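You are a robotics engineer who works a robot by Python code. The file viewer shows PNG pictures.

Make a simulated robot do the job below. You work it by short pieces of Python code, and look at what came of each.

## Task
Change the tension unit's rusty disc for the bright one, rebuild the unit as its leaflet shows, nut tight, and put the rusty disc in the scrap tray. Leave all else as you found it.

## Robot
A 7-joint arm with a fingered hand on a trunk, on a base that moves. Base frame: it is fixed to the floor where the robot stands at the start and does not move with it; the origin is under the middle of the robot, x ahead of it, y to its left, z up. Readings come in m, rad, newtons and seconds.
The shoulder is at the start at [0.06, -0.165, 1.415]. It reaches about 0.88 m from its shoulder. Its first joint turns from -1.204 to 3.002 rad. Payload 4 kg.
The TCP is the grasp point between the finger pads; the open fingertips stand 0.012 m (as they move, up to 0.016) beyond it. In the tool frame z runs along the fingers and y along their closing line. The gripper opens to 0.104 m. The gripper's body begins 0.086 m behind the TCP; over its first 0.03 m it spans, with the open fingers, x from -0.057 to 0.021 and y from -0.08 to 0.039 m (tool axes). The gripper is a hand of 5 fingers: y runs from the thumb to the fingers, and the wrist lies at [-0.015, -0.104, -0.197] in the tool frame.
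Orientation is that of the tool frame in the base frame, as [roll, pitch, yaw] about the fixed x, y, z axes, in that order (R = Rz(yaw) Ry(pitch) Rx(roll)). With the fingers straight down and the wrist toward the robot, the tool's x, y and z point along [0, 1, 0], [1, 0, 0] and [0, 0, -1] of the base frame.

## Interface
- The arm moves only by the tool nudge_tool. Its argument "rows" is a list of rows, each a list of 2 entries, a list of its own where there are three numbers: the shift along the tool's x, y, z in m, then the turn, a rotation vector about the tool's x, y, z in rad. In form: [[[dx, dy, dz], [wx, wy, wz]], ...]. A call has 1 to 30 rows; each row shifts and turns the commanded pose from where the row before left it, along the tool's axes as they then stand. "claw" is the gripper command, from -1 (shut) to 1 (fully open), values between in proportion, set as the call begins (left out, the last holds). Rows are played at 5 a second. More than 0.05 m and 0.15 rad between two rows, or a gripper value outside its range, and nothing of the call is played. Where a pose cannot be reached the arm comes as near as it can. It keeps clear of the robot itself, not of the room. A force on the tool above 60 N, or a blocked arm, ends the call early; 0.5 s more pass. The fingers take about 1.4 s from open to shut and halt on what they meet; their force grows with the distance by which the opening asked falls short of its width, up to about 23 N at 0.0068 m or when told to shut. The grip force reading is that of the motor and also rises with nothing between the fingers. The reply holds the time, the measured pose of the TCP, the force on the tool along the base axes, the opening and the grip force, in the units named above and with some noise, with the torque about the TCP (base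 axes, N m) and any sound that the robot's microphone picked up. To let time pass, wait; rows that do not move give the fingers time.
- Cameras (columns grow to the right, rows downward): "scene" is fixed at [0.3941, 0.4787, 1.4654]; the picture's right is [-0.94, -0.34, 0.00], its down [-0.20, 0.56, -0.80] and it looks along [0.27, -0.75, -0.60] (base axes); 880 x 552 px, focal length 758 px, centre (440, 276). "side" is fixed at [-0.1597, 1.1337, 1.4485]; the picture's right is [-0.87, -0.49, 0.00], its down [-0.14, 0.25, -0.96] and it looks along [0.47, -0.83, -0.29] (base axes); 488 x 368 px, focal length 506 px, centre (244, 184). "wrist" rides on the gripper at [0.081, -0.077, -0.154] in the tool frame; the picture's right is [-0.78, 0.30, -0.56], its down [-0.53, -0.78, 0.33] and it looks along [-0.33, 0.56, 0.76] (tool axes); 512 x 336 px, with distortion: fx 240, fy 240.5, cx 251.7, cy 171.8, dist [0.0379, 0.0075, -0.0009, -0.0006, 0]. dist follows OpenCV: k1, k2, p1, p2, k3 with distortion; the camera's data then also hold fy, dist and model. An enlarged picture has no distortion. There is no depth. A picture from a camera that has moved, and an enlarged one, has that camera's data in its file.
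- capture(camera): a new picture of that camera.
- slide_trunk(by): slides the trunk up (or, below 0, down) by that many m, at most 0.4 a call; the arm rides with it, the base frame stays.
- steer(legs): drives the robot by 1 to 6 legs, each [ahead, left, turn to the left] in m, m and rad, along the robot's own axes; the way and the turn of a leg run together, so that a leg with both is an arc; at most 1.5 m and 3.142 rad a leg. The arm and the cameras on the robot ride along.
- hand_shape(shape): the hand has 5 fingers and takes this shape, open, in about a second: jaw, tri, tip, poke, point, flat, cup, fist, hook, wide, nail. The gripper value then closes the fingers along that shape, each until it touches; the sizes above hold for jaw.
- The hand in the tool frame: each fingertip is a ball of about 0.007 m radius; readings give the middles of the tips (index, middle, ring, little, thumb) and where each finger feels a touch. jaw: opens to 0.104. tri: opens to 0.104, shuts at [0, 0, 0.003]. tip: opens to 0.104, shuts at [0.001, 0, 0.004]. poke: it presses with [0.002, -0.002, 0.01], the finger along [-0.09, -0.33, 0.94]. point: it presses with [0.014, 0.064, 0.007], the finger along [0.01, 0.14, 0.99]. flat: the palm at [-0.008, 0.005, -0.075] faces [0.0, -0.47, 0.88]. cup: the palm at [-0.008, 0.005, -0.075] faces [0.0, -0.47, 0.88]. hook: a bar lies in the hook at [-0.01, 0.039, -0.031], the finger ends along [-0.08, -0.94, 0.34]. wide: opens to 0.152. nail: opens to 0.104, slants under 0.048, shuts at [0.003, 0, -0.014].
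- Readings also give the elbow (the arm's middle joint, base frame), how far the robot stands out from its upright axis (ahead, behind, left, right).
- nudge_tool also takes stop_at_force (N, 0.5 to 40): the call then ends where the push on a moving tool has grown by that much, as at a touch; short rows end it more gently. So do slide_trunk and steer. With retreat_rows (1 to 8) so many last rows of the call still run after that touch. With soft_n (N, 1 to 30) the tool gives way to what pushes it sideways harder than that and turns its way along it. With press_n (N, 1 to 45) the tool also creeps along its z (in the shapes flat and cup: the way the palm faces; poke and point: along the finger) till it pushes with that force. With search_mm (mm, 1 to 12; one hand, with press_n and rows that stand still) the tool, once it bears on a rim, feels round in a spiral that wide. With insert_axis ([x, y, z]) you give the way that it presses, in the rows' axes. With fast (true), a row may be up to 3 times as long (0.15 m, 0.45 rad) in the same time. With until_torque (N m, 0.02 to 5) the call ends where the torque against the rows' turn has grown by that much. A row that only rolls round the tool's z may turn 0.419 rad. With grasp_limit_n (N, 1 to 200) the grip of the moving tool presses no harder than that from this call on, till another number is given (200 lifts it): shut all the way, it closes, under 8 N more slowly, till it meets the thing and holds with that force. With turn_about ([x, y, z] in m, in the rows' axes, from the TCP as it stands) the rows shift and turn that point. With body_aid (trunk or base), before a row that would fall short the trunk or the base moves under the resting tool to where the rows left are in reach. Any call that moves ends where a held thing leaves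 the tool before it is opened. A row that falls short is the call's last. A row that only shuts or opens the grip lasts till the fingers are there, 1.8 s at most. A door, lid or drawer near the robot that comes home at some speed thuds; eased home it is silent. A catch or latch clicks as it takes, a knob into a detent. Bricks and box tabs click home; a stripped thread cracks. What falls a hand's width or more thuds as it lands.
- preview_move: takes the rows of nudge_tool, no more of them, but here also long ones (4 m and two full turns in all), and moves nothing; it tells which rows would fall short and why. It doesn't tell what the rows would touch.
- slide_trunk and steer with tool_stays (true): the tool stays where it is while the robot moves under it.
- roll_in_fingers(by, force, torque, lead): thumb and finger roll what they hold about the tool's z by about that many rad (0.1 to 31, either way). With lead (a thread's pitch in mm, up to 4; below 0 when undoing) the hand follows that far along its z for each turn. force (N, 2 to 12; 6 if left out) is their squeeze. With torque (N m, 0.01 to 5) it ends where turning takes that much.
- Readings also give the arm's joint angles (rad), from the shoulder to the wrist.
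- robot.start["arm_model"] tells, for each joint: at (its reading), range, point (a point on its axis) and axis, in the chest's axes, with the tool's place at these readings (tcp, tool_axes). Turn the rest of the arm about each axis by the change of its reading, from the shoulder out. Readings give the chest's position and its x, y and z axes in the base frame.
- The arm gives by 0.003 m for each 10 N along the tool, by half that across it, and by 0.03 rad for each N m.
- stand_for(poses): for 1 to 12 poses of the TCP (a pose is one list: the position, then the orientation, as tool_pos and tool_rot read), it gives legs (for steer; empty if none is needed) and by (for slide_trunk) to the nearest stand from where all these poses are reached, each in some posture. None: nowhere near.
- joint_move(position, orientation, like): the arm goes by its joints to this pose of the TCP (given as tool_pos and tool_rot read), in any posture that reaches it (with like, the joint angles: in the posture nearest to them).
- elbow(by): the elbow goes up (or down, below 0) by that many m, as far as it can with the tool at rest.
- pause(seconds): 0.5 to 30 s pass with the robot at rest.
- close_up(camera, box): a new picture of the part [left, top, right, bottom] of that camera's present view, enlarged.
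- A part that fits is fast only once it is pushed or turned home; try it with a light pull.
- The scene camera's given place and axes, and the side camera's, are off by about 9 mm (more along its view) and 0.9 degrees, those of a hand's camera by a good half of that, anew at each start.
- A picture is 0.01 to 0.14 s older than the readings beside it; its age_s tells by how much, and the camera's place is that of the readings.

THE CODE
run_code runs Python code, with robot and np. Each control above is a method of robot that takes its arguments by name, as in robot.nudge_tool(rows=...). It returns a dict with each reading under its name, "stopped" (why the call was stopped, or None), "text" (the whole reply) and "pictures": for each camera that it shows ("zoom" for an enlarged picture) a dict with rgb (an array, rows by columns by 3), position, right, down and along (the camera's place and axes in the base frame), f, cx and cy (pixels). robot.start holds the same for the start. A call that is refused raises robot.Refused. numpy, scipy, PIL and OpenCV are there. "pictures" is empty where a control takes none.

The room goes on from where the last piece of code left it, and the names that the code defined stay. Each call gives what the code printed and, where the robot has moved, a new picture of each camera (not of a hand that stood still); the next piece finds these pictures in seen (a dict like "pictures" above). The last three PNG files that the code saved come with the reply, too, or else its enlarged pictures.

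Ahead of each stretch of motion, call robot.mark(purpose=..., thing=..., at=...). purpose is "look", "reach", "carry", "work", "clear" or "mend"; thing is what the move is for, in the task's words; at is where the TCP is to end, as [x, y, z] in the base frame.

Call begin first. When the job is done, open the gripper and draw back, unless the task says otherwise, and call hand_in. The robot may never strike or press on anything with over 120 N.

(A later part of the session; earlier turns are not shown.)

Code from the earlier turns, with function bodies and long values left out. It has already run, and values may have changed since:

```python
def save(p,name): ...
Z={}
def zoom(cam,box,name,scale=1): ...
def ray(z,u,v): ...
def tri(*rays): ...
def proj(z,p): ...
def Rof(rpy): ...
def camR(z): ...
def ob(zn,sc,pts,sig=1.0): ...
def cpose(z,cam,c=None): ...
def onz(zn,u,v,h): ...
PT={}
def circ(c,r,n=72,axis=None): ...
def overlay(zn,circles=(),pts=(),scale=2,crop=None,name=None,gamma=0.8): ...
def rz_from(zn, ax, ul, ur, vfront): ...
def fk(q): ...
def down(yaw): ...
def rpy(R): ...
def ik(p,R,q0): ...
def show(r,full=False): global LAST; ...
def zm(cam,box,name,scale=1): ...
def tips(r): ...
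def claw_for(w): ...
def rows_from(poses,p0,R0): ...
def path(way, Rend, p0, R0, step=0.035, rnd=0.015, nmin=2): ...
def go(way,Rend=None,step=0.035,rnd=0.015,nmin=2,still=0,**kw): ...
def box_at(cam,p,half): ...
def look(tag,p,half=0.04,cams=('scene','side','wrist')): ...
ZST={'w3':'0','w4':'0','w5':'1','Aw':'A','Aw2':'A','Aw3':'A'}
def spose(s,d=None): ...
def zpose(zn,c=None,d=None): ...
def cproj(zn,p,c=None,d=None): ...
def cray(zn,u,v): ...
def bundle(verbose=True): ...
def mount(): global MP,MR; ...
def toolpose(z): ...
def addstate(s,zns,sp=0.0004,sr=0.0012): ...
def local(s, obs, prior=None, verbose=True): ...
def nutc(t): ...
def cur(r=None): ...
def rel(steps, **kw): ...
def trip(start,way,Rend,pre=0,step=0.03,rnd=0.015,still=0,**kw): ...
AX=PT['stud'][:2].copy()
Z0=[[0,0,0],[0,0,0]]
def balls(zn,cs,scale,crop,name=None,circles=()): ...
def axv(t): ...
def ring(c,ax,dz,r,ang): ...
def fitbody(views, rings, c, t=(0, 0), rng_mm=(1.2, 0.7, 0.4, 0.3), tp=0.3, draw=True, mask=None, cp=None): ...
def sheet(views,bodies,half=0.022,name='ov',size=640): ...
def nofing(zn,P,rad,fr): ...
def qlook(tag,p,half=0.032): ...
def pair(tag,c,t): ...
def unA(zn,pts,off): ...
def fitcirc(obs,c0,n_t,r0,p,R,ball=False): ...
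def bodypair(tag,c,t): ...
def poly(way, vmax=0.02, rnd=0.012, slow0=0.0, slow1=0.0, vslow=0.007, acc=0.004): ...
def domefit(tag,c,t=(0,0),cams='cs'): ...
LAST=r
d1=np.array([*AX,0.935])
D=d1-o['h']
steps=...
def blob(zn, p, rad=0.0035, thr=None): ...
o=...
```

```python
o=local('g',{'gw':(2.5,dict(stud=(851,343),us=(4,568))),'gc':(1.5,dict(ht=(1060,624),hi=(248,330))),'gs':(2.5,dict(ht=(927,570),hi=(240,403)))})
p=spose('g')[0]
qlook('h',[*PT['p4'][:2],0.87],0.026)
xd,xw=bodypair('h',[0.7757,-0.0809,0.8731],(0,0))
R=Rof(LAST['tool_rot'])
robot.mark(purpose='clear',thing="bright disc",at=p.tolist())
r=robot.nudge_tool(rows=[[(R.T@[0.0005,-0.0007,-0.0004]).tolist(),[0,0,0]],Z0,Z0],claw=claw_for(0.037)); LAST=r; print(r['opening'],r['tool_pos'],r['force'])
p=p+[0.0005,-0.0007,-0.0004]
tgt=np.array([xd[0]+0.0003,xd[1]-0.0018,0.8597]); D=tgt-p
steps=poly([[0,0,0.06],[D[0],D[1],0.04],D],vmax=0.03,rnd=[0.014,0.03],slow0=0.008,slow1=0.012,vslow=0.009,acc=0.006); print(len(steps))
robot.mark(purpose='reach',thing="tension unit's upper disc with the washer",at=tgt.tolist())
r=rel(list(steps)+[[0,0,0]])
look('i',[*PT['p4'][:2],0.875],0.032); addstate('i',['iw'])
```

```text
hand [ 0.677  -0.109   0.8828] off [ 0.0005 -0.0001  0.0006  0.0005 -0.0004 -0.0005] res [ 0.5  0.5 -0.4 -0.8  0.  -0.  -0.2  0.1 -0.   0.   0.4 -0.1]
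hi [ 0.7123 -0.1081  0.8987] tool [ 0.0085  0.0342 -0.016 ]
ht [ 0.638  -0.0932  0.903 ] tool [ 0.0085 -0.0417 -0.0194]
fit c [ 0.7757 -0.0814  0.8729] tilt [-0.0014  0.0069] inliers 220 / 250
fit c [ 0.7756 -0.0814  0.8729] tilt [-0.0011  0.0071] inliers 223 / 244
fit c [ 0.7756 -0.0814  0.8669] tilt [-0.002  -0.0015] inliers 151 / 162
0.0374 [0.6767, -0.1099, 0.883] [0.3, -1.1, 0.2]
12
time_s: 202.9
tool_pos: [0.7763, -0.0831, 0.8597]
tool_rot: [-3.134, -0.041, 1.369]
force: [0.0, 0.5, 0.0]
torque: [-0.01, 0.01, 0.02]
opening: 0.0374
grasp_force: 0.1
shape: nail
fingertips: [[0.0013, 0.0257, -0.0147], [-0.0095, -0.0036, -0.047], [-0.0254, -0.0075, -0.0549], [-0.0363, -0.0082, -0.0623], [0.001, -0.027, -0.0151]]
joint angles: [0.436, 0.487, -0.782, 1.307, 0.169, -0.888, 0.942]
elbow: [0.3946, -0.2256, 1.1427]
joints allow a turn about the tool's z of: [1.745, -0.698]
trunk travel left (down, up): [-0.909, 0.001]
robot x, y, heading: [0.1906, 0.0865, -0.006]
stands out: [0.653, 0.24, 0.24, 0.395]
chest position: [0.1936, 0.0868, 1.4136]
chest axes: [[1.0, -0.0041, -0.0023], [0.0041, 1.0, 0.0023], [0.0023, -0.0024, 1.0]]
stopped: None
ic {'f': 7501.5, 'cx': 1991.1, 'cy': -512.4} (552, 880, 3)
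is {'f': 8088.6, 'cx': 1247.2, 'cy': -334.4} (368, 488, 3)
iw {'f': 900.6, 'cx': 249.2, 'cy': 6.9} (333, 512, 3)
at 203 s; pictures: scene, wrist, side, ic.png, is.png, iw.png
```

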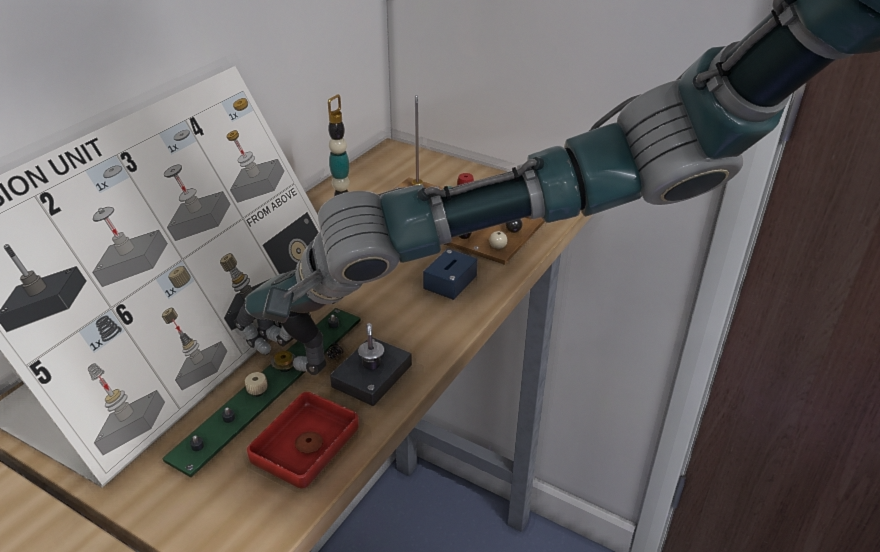

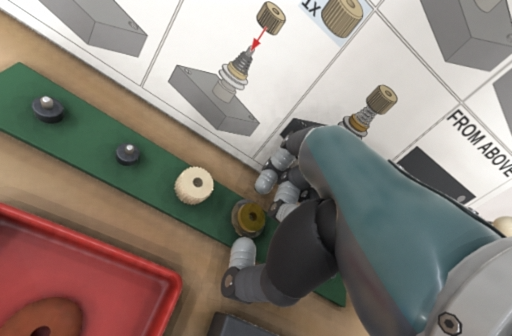

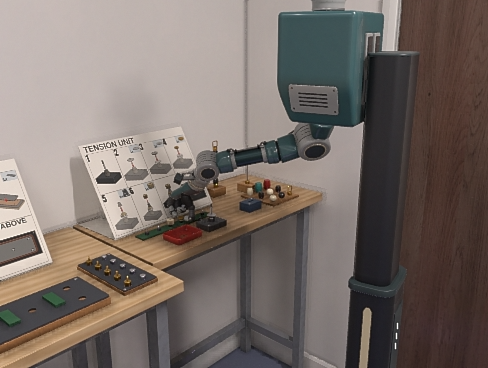

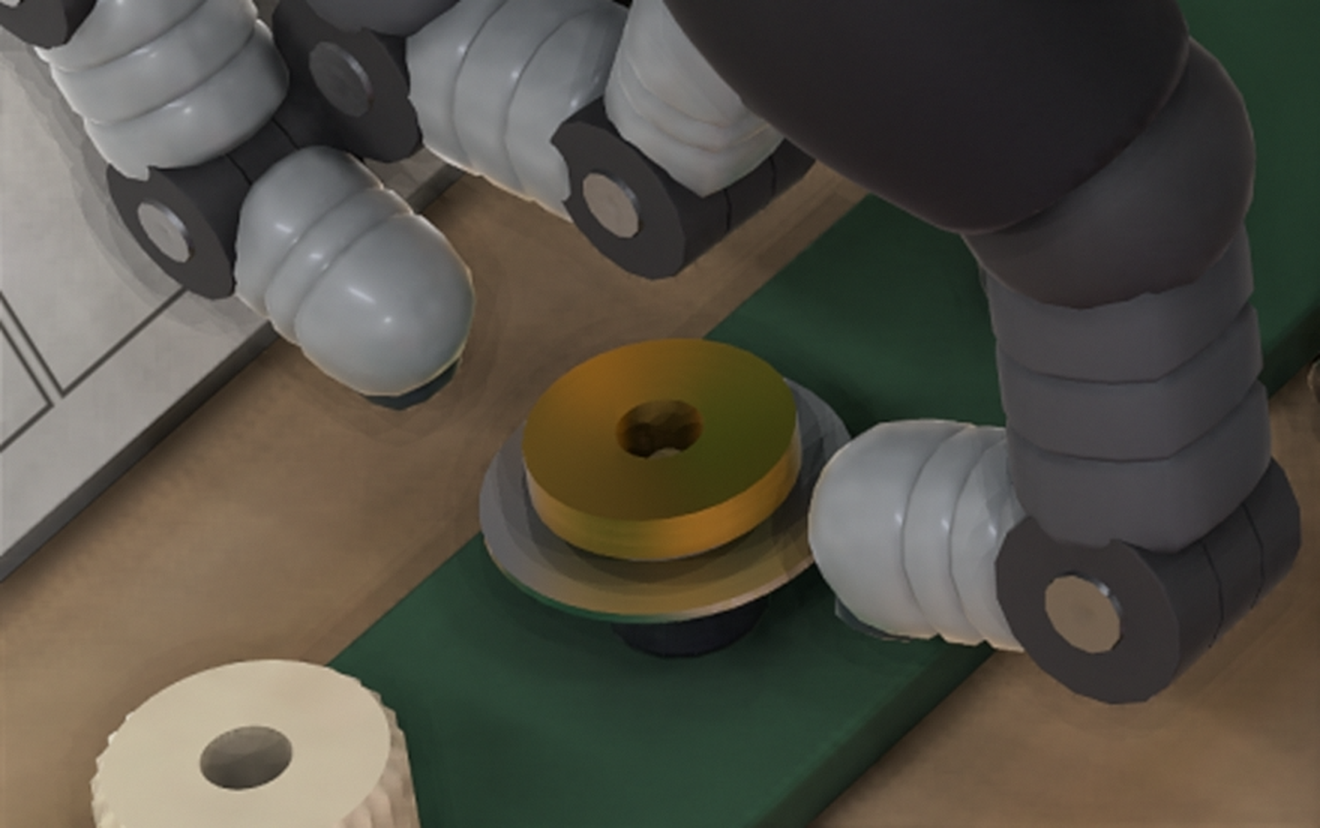

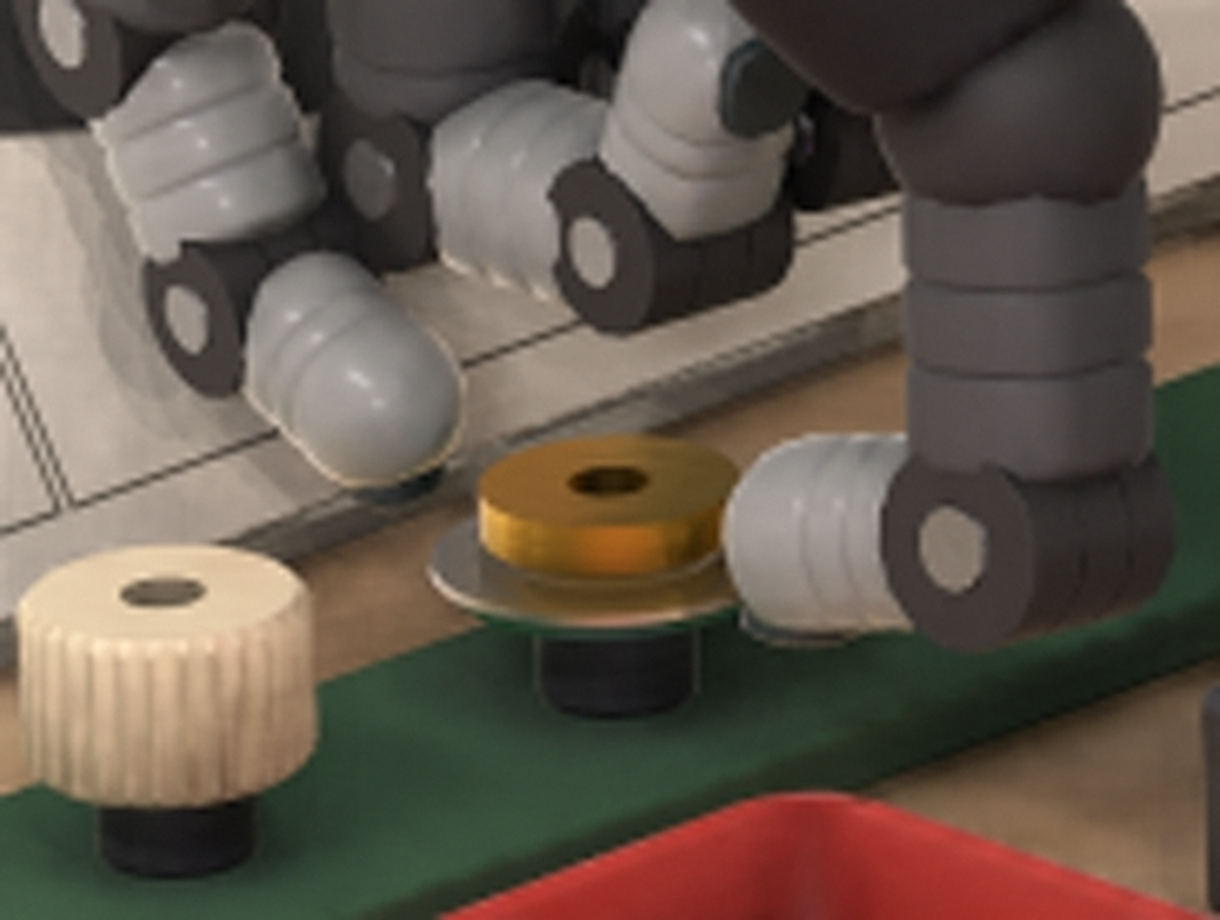

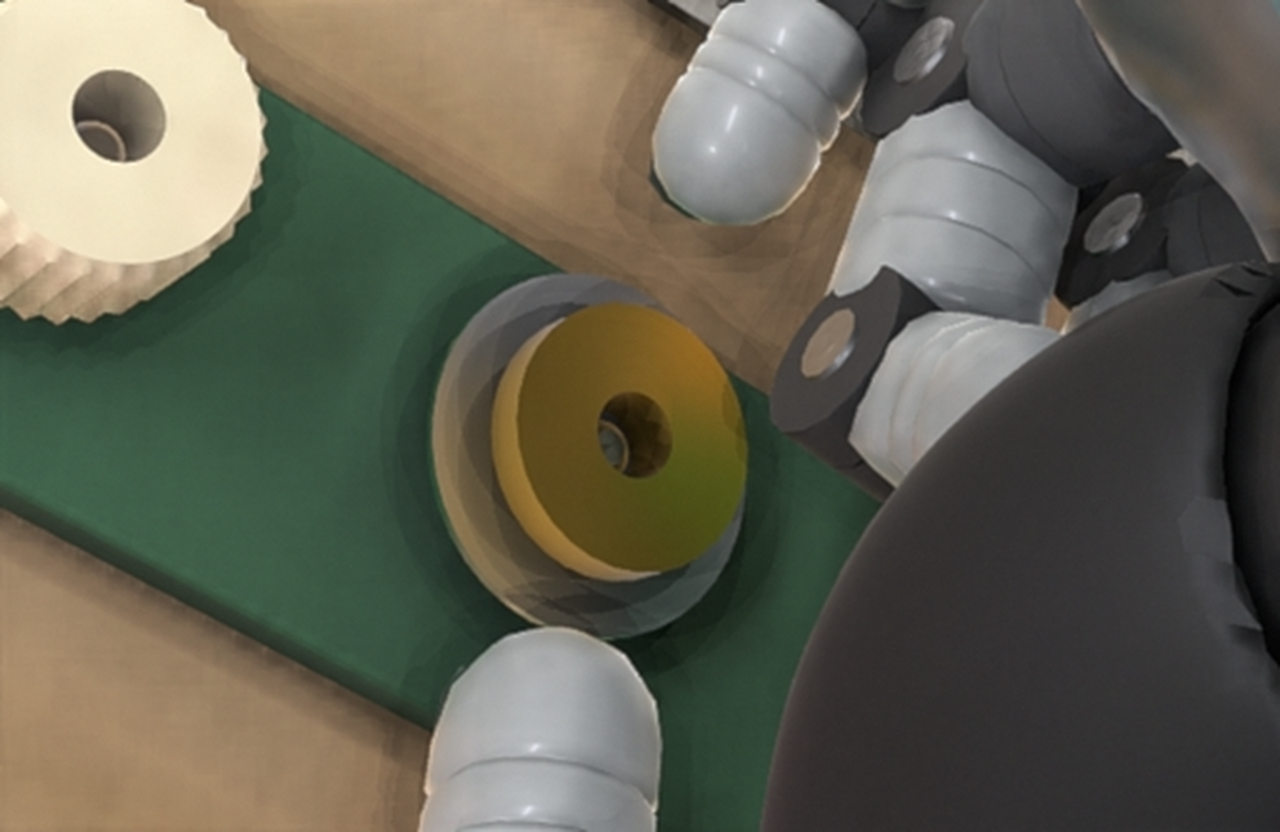

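```python
print(PT.keys())
print(cur())
```

```text
dict_keys(['bb1', 'bb2', 'bf', 'bl', 'bn', 'bs', 'i0', 'k1', 'k2', 'nut', 'p1', 'p2', 'p3', 'p4', 'p5', 'p6', 'red', 'rod', 'sc1', 'sc2', 'ss1', 'ss2', 't0', 'teal', 'tf', 'tn', 'ub2', 'ub3', 'uc1', 'uc2', 'uc3', 'us', 'wb', 'wm', 'wn', 'i1', 'm1', 't1', 'Ahi', 'Ahm', 'Aht', 'iA', 'tA', 'Bhi', 'Bhm', 'Bht', 'nutC', 'Ehi', 'Eht', 'nD', 'nE', 'Ghm', 'Ght', 'stud', 'sh'])
(array([ 0.7767, -0.0833,  0.8595]), array([[ 0.2002,  0.9798,  0.0004],
       [ 0.9789, -0.2   ,  0.0421],
       [ 0.0413, -0.008 , -0.9991]]))
at 203 s; pictures: none, as the robot has not moved
```

```python
o=local('i',{'ic':(1.5,{'iht':(1083,613),'ihm':(610,204),'iwh':(658,429),'inu':(246,758)}),
             'is':(2.5,{'iht':(952,548),'ihm':(591,252),'iwh':(608,481),'inu':(163,592)}),
             'iw':(2.5,{'iwh':(635,435),'inu':(119,116),'ihm':(828,343)})})
p,R=spose('i')
print('disc top tool',R.T@(xd[:3]-p),'washer',R.T@(xw[:3]-p))
print(LAST['text'])
look('j',xd[:3],0.035)
```

```text
hand [ 0.7773 -0.083   0.8594] off [ 0.0002  0.0005  0.0001 -0.0001  0.      0.0001] res [ 0.2 -0.1  0.   0.4  0.2 -0.2  0.1 -0.4 -0.3  0.1 -0.1 -0.2 -0.2  0.2
 -0.2  0.4 -0.2 -0.1 -0.3  0.   0.4 -0. ]
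ihm [ 0.7808 -0.0869  0.8898] tool [-0.0019  0.004  -0.0305]
iht [ 0.7309 -0.0666  0.8805] tool [ 0.0077 -0.0488 -0.0203]
inu [ 0.7842 -0.0349  0.8772] tool [ 0.0492 -0.0029 -0.0157]
iwh [ 0.7758 -0.0814  0.8728] tool [ 0.0018 -0.0018 -0.0133]
disc top tool [ 0.0015 -0.002  -0.0074] washer [ 0.0018 -0.002  -0.0134]
time_s: 202.9
tool_pos: [0.7763, -0.0831, 0.8597]
tool_rot: [-3.134, -0.041, 1.369]
force: [0.0, 0.5, 0.0]
torque: [-0.01, 0.01, 0.02]
opening: 0.0374
grasp_force: 0.1
shape: nail
fingertips: [[0.0013, 0.0257, -0.0147], [-0.0095, -0.0036, -0.047], [-0.0254, -0.0075, -0.0549], [-0.0363, -0.0082, -0.0623], [0.001, -0.027, -0.0151]]
joint angles: [0.436, 0.487, -0.782, 1.307, 0.169, -0.888, 0.942]
elbow: [0.3946, -0.2256, 1.1427]
joints allow a turn about the tool's z of: [1.745, -0.698]
trunk travel left (down, up): [-0.909, 0.001]
robot x, y, heading: [0.1906, 0.0865, -0.006]
stands out: [0.653, 0.24, 0.24, 0.395]
chest position: [0.1936, 0.0868, 1.4136]
chest axes: [[1.0, -0.0041, -0.0023], [0.0041, 1.0, 0.0023], [0.0023, -0.0024, 1.0]]
jc {'f': 6895.9, 'cx': 1860.0, 'cy': -492.9} (552, 880, 3)
js {'f': 8088.6, 'cx': 1246.4, 'cy': -371.2} (368, 488, 3)
jw {'f': 854.6, 'cx': 268.1, 'cy': 8.9} (333, 512, 3)
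at 203 s; pictures: jc.png, js.png, jw.png
```

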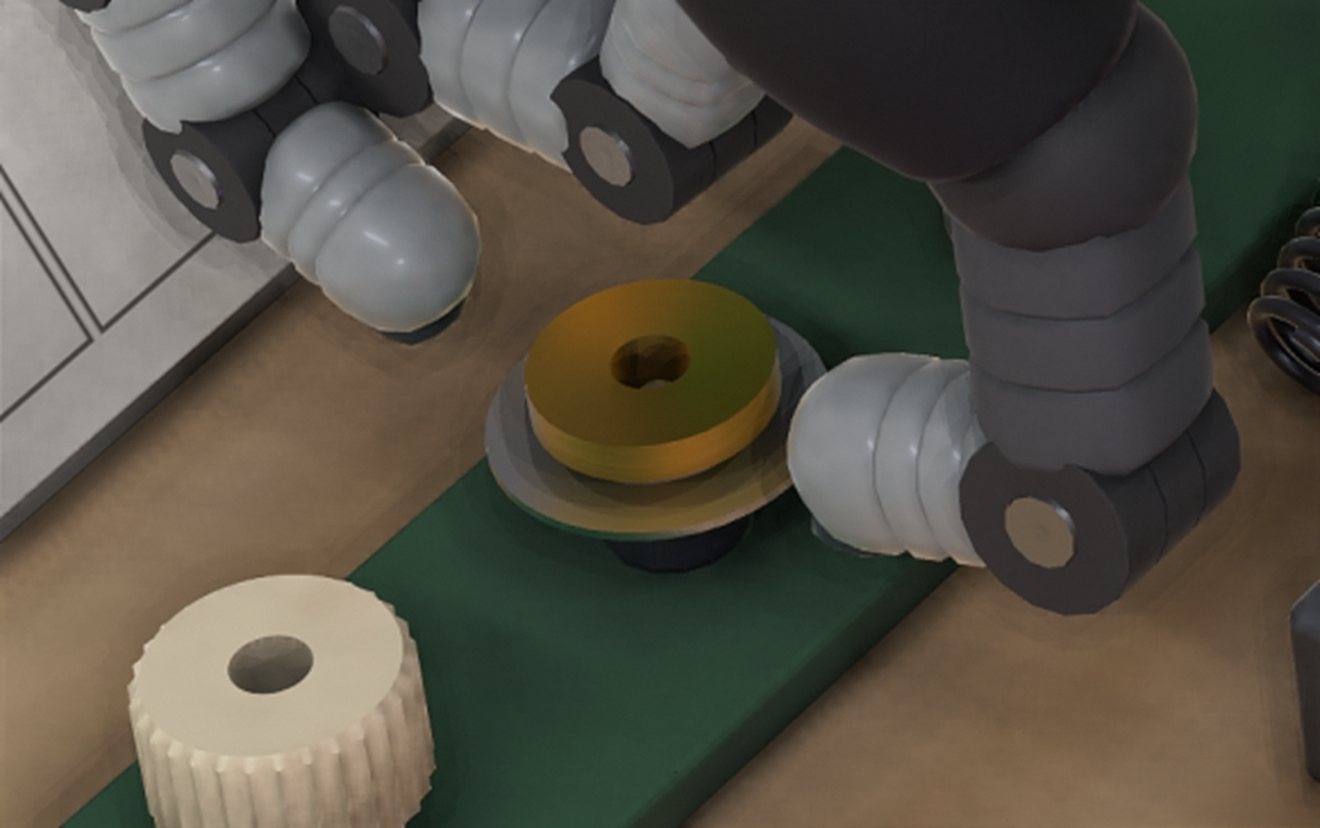

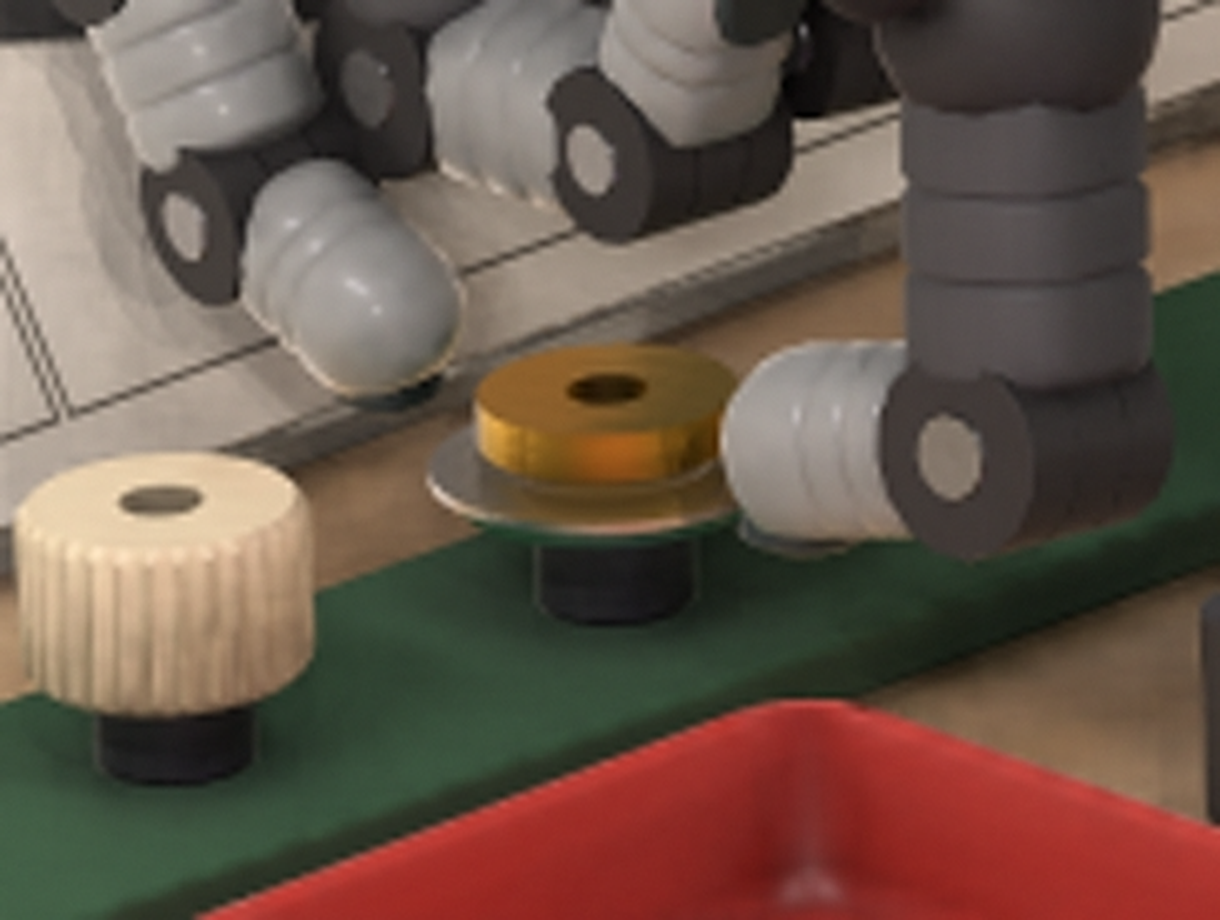

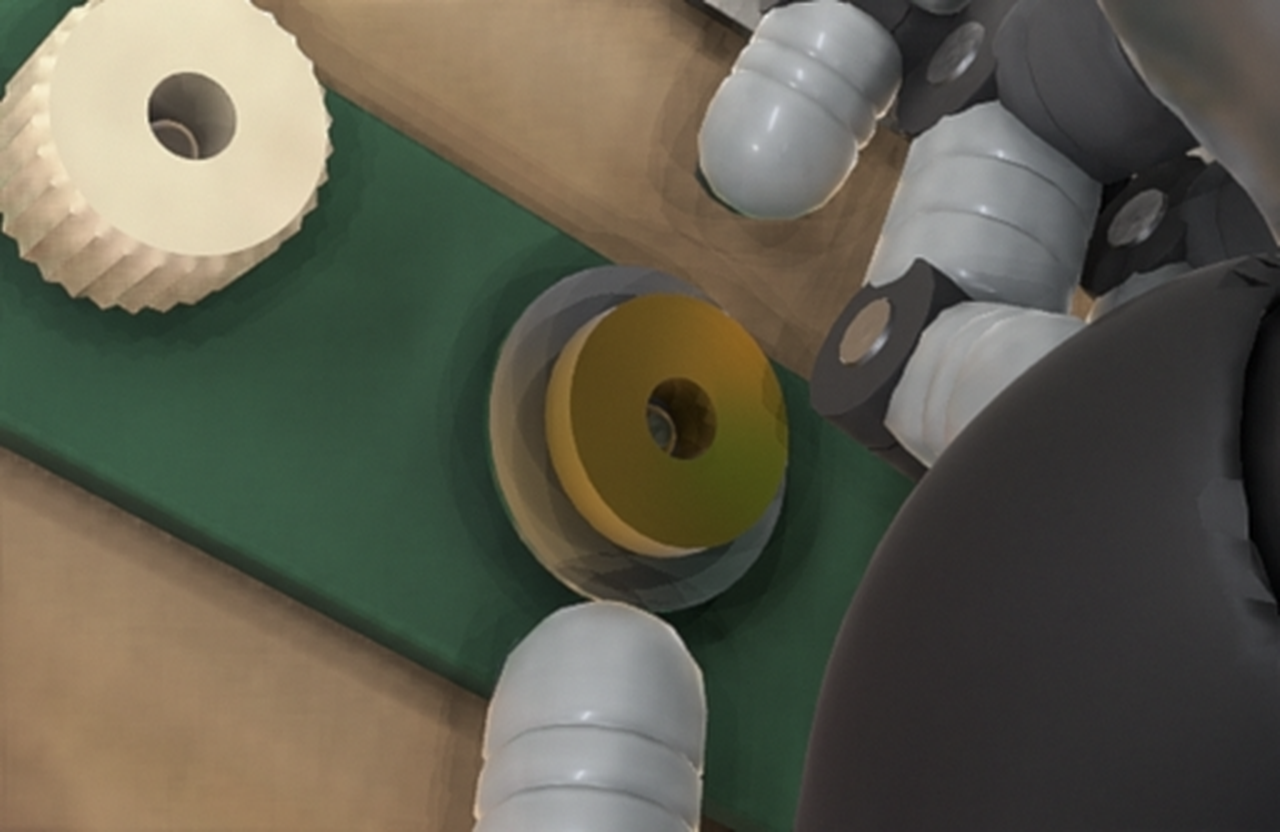

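```python
robot.mark(purpose="reach",thing="upper disc with the washer on it",at=[0.7763,-0.0831,0.8597])
r=show(robot.nudge_tool(rows=[Z0],claw=-1,grasp_limit_n=3.5))
look('k',xd[:3],0.032); addstate('k',['kw'])
xd1,xw1=bodypair('k',xw[:3],xw[3:]); p,R=spose('k'); print(xd1,xw1,R.T@(xd1[:3]-p))
```

```text
time_s: 204.5
tool_pos: [0.7761, -0.0837, 0.8598]
tool_rot: [-3.134, -0.041, 1.369]
force: [-0.5, 0.4, 0.3]
mean force: [-0.12, 0.1, -0.03]
torque: [0.01, -0.01, -0.03]
opening: 0.0218
grasp_force: 3.8
shape: nail
fingertips: [[0.003, 0.0181, -0.013], [-0.008, -0.0032, -0.0516], [-0.0244, -0.0072, -0.0601], [-0.0356, -0.0069, -0.0659], [0.0027, -0.0214, -0.015]]
touch: [[-0.0022, 0.0129, -0.0081], -, -, -, [-0.0014, -0.015, -0.0064]]
joint angles: [0.435, 0.489, -0.782, 1.307, 0.169, -0.888, 0.942]
elbow: [0.3946, -0.2256, 1.1427]
joints allow a turn about the tool's z of: [1.745, -0.698]
trunk travel left (down, up): [-0.909, 0.001]
robot x, y, heading: [0.1906, 0.0865, -0.006]
stands out: [0.647, 0.24, 0.24, 0.396]
chest position: [0.1932, 0.0868, 1.4136]
chest axes: [[1.0, -0.0041, -0.0021], [0.0041, 1.0, 0.0024], [0.0021, -0.0024, 1.0]]
kc {'f': 7542.0, 'cx': 1993.1, 'cy': -564.9} (552, 880, 3)
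ks {'f': 8088.6, 'cx': 1246.4, 'cy': -370.4} (368, 488, 3)
kw {'f': 934.8, 'cx': 272.1, 'cy': -4.5} (333, 512, 3)
fit c [ 0.7759 -0.0811  0.8729] tilt [-0.0042  0.0064] inliers 184 / 215
fit c [ 0.7759 -0.0811  0.8729] tilt [-0.0041  0.0064] inliers 195 / 212
fit c [ 0.7759 -0.0811  0.8668] tilt [-0.0017 -0.011 ] inliers 120 / 145
[ 0.7759 -0.0811  0.8668 -0.0017 -0.011 ] [ 0.7759 -0.0811  0.8729 -0.0041  0.0064] [ 0.0033 -0.0009 -0.0077]
at 204 s; pictures: scene, wrist, side, ks.png, kw.png, ovk.png
```

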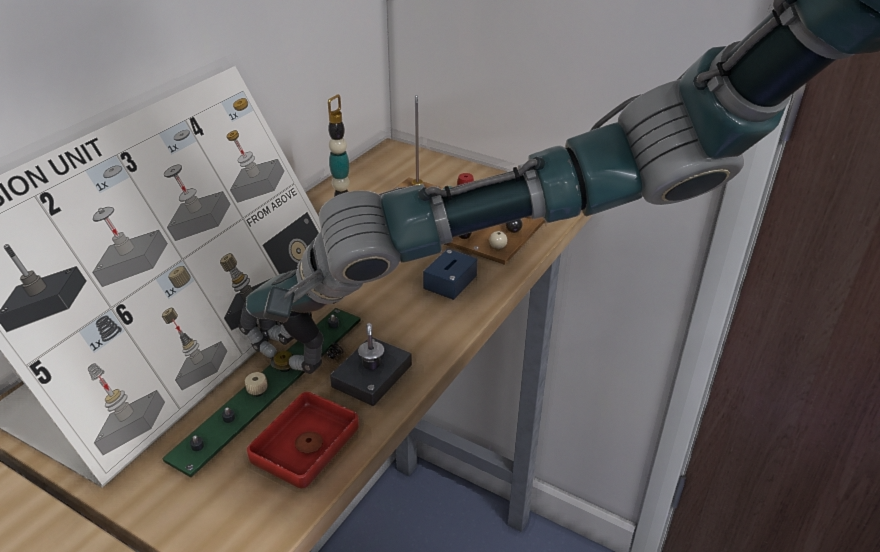

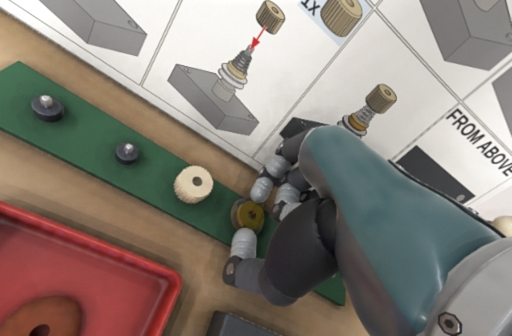

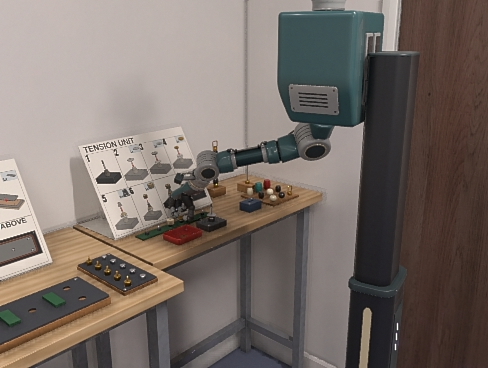

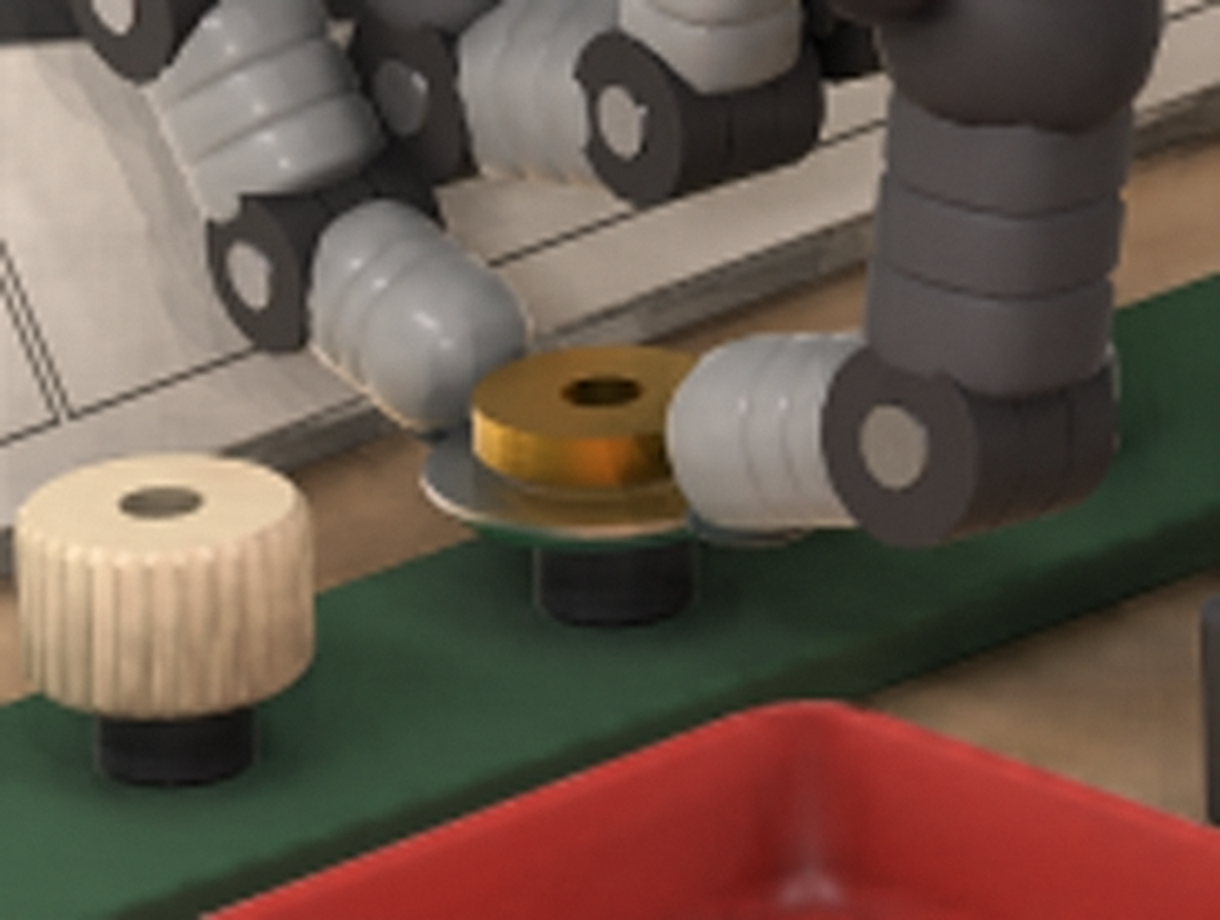

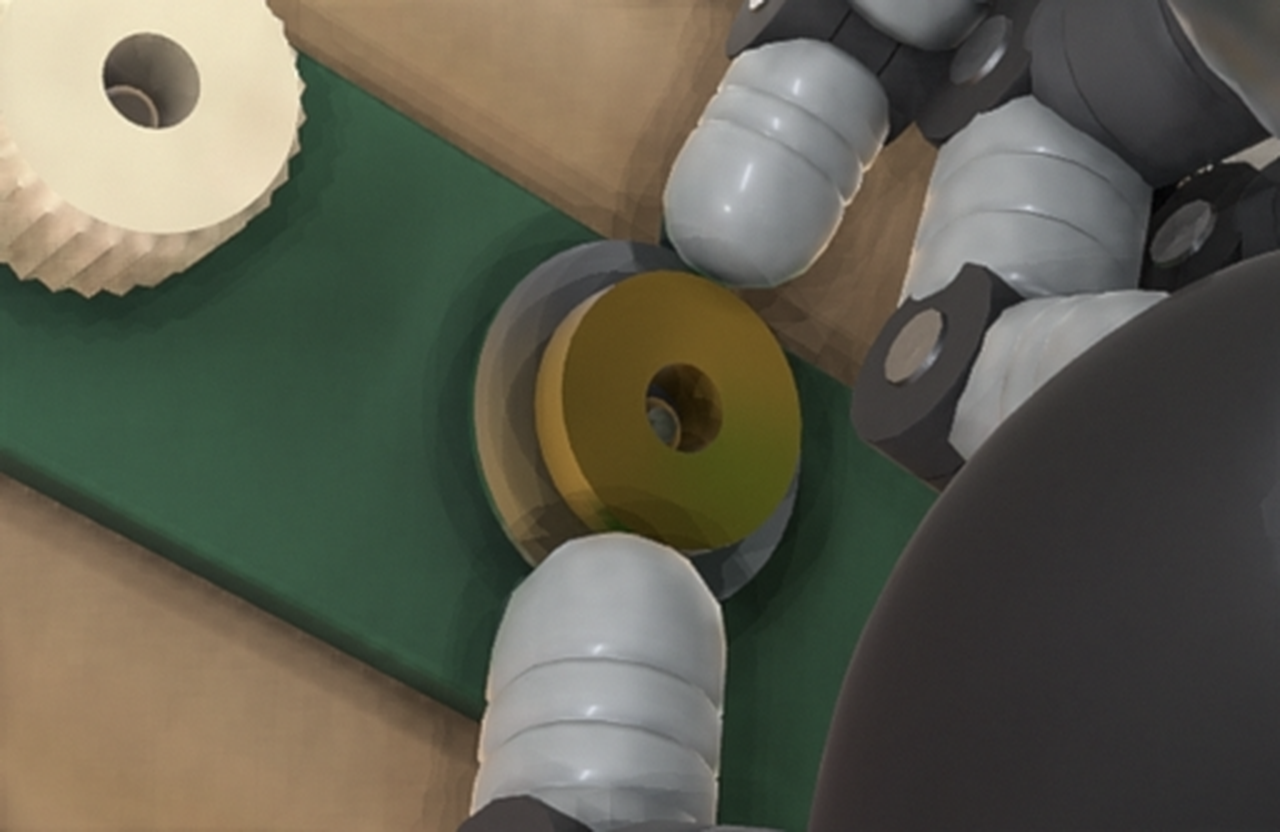

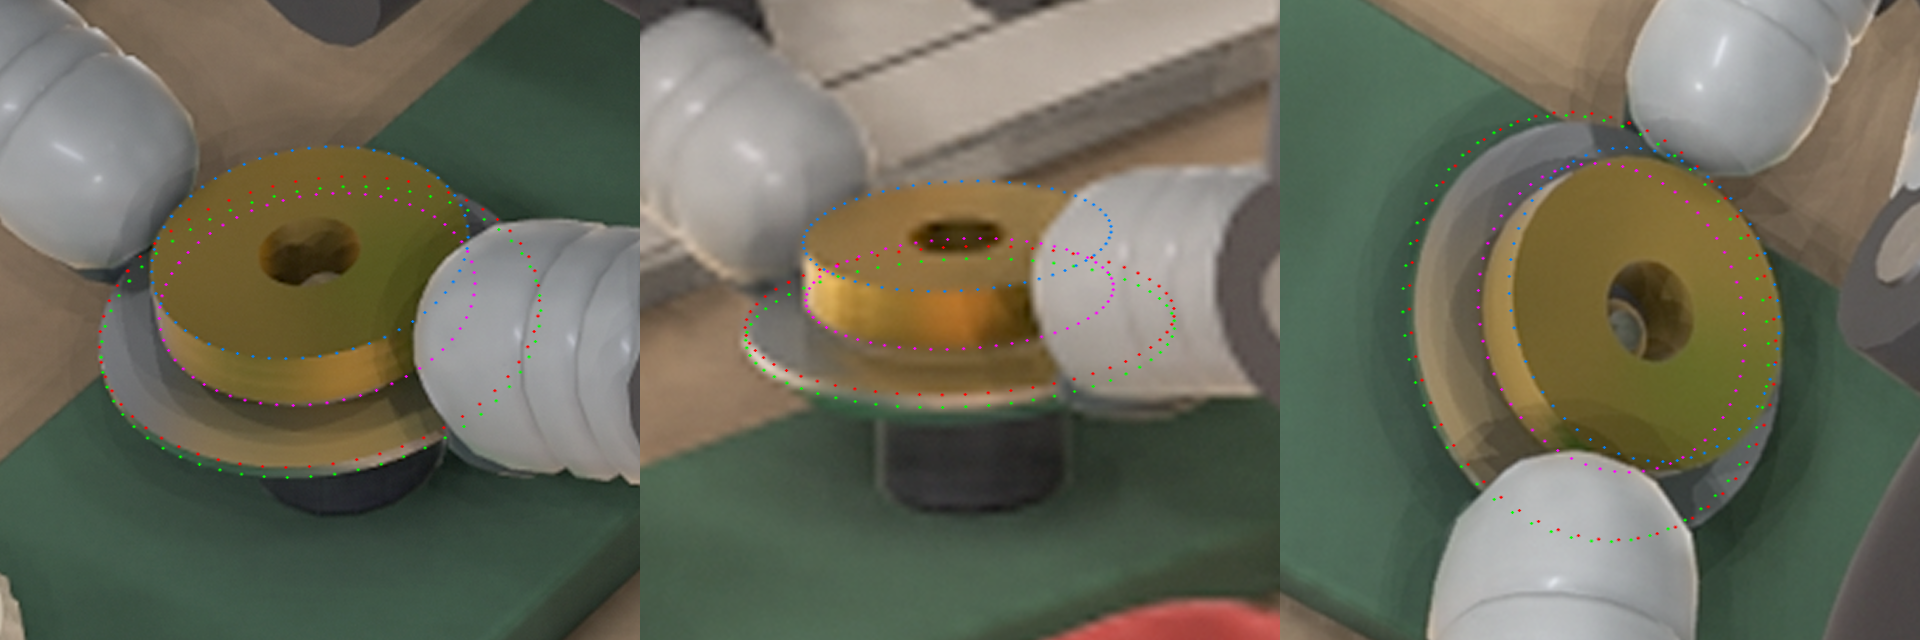

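```python
d=np.array([AX[0]-xd1[0],AX[1]-xd1[1],0.9345-xd1[2]])
robot.mark(purpose="carry",thing="upper disc with the washer on it",at=list(np.array([0.7763,-0.0835,0.8597])+d))
steps=poly([[0,0,0.02],[0.12*d[0],0.12*d[1],d[2]+0.007],[d[0],d[1],d[2]+0.007],d],vmax=0.018,rnd=0.012,slow0=0.008,slow1=0.004,vslow=0.005)
print(len(steps))
r=rel(steps)
c=xw1[:3]+d
look('l',c-[0,0,0.006],0.032); addstate('l',['lw'])
xd2,xw2=bodypair('l',c,xw1[3:]); p,R=spose('l'); print(xd2,xw2,R.T@(xd2[:3]-p),'err',xd2[:2]-AX,xw2[:2]-AX)
```

```text
14
time_s: 208.1
tool_pos: [0.6788, -0.1096, 0.9287]
tool_rot: [-3.134, -0.041, 1.369]
force: [0.6, 0.2, 0.3]
torque: [0.0, 0.02, -0.02]
opening: 0.0213
grasp_force: 2.8
shape: nail
fingertips: [[0.003, 0.0181, -0.013], [-0.0077, -0.0027, -0.0533], [-0.0258, -0.0074, -0.0612], [-0.037, -0.0061, -0.0678], [0.0029, -0.0205, -0.0146]]
touch: [[-0.0015, 0.0131, -0.007], -, -, -, [-0.0014, -0.0152, -0.0067]]
joint angles: [0.206, 0.754, -0.698, 1.836, 0.183, -1.089, 1.045]
elbow: [0.3164, -0.2987, 1.1661]
joints allow a turn about the tool's z of: [3.491, -3.84]
trunk travel left (down, up): [-0.909, 0.001]
robot x, y, heading: [0.1906, 0.0865, -0.006]
stands out: [0.55, 0.24, 0.24, 0.473]
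chest position: [0.1925, 0.0863, 1.4141]
chest axes: [[1.0, -0.0041, -0.0016], [0.0041, 1.0, 0.0028], [0.0016, -0.0028, 1.0]]
stopped: None
lc {'f': 7155.3, 'cx': 1112.3, 'cy': -130.2} (552, 880, 3)
ls {'f': 8088.6, 'cx': 769.6, 'cy': -92.0} (368, 488, 3)
lw {'f': 939.2, 'cx': 271.1, 'cy': -13.4} (333, 512, 3)
fit c [ 0.6792 -0.107   0.9403] tilt [-0.0022  0.0561] inliers 184 / 220
fit c [ 0.6792 -0.1071  0.9403] tilt [-0.0025  0.0566] inliers 191 / 216
fit c [ 0.679  -0.1072  0.9344] tilt [0.0117 0.0462] inliers 110 / 123
[ 0.679  -0.1072  0.9344  0.0117  0.0462] [ 0.6792 -0.1071  0.9403 -0.0025  0.0566] [ 0.0039 -0.0006 -0.0049] err [0.0017 0.0012] [0.0019 0.0014]
at 208 s; pictures: scene, wrist, side, ls.png, lw.png, ovl.png
```

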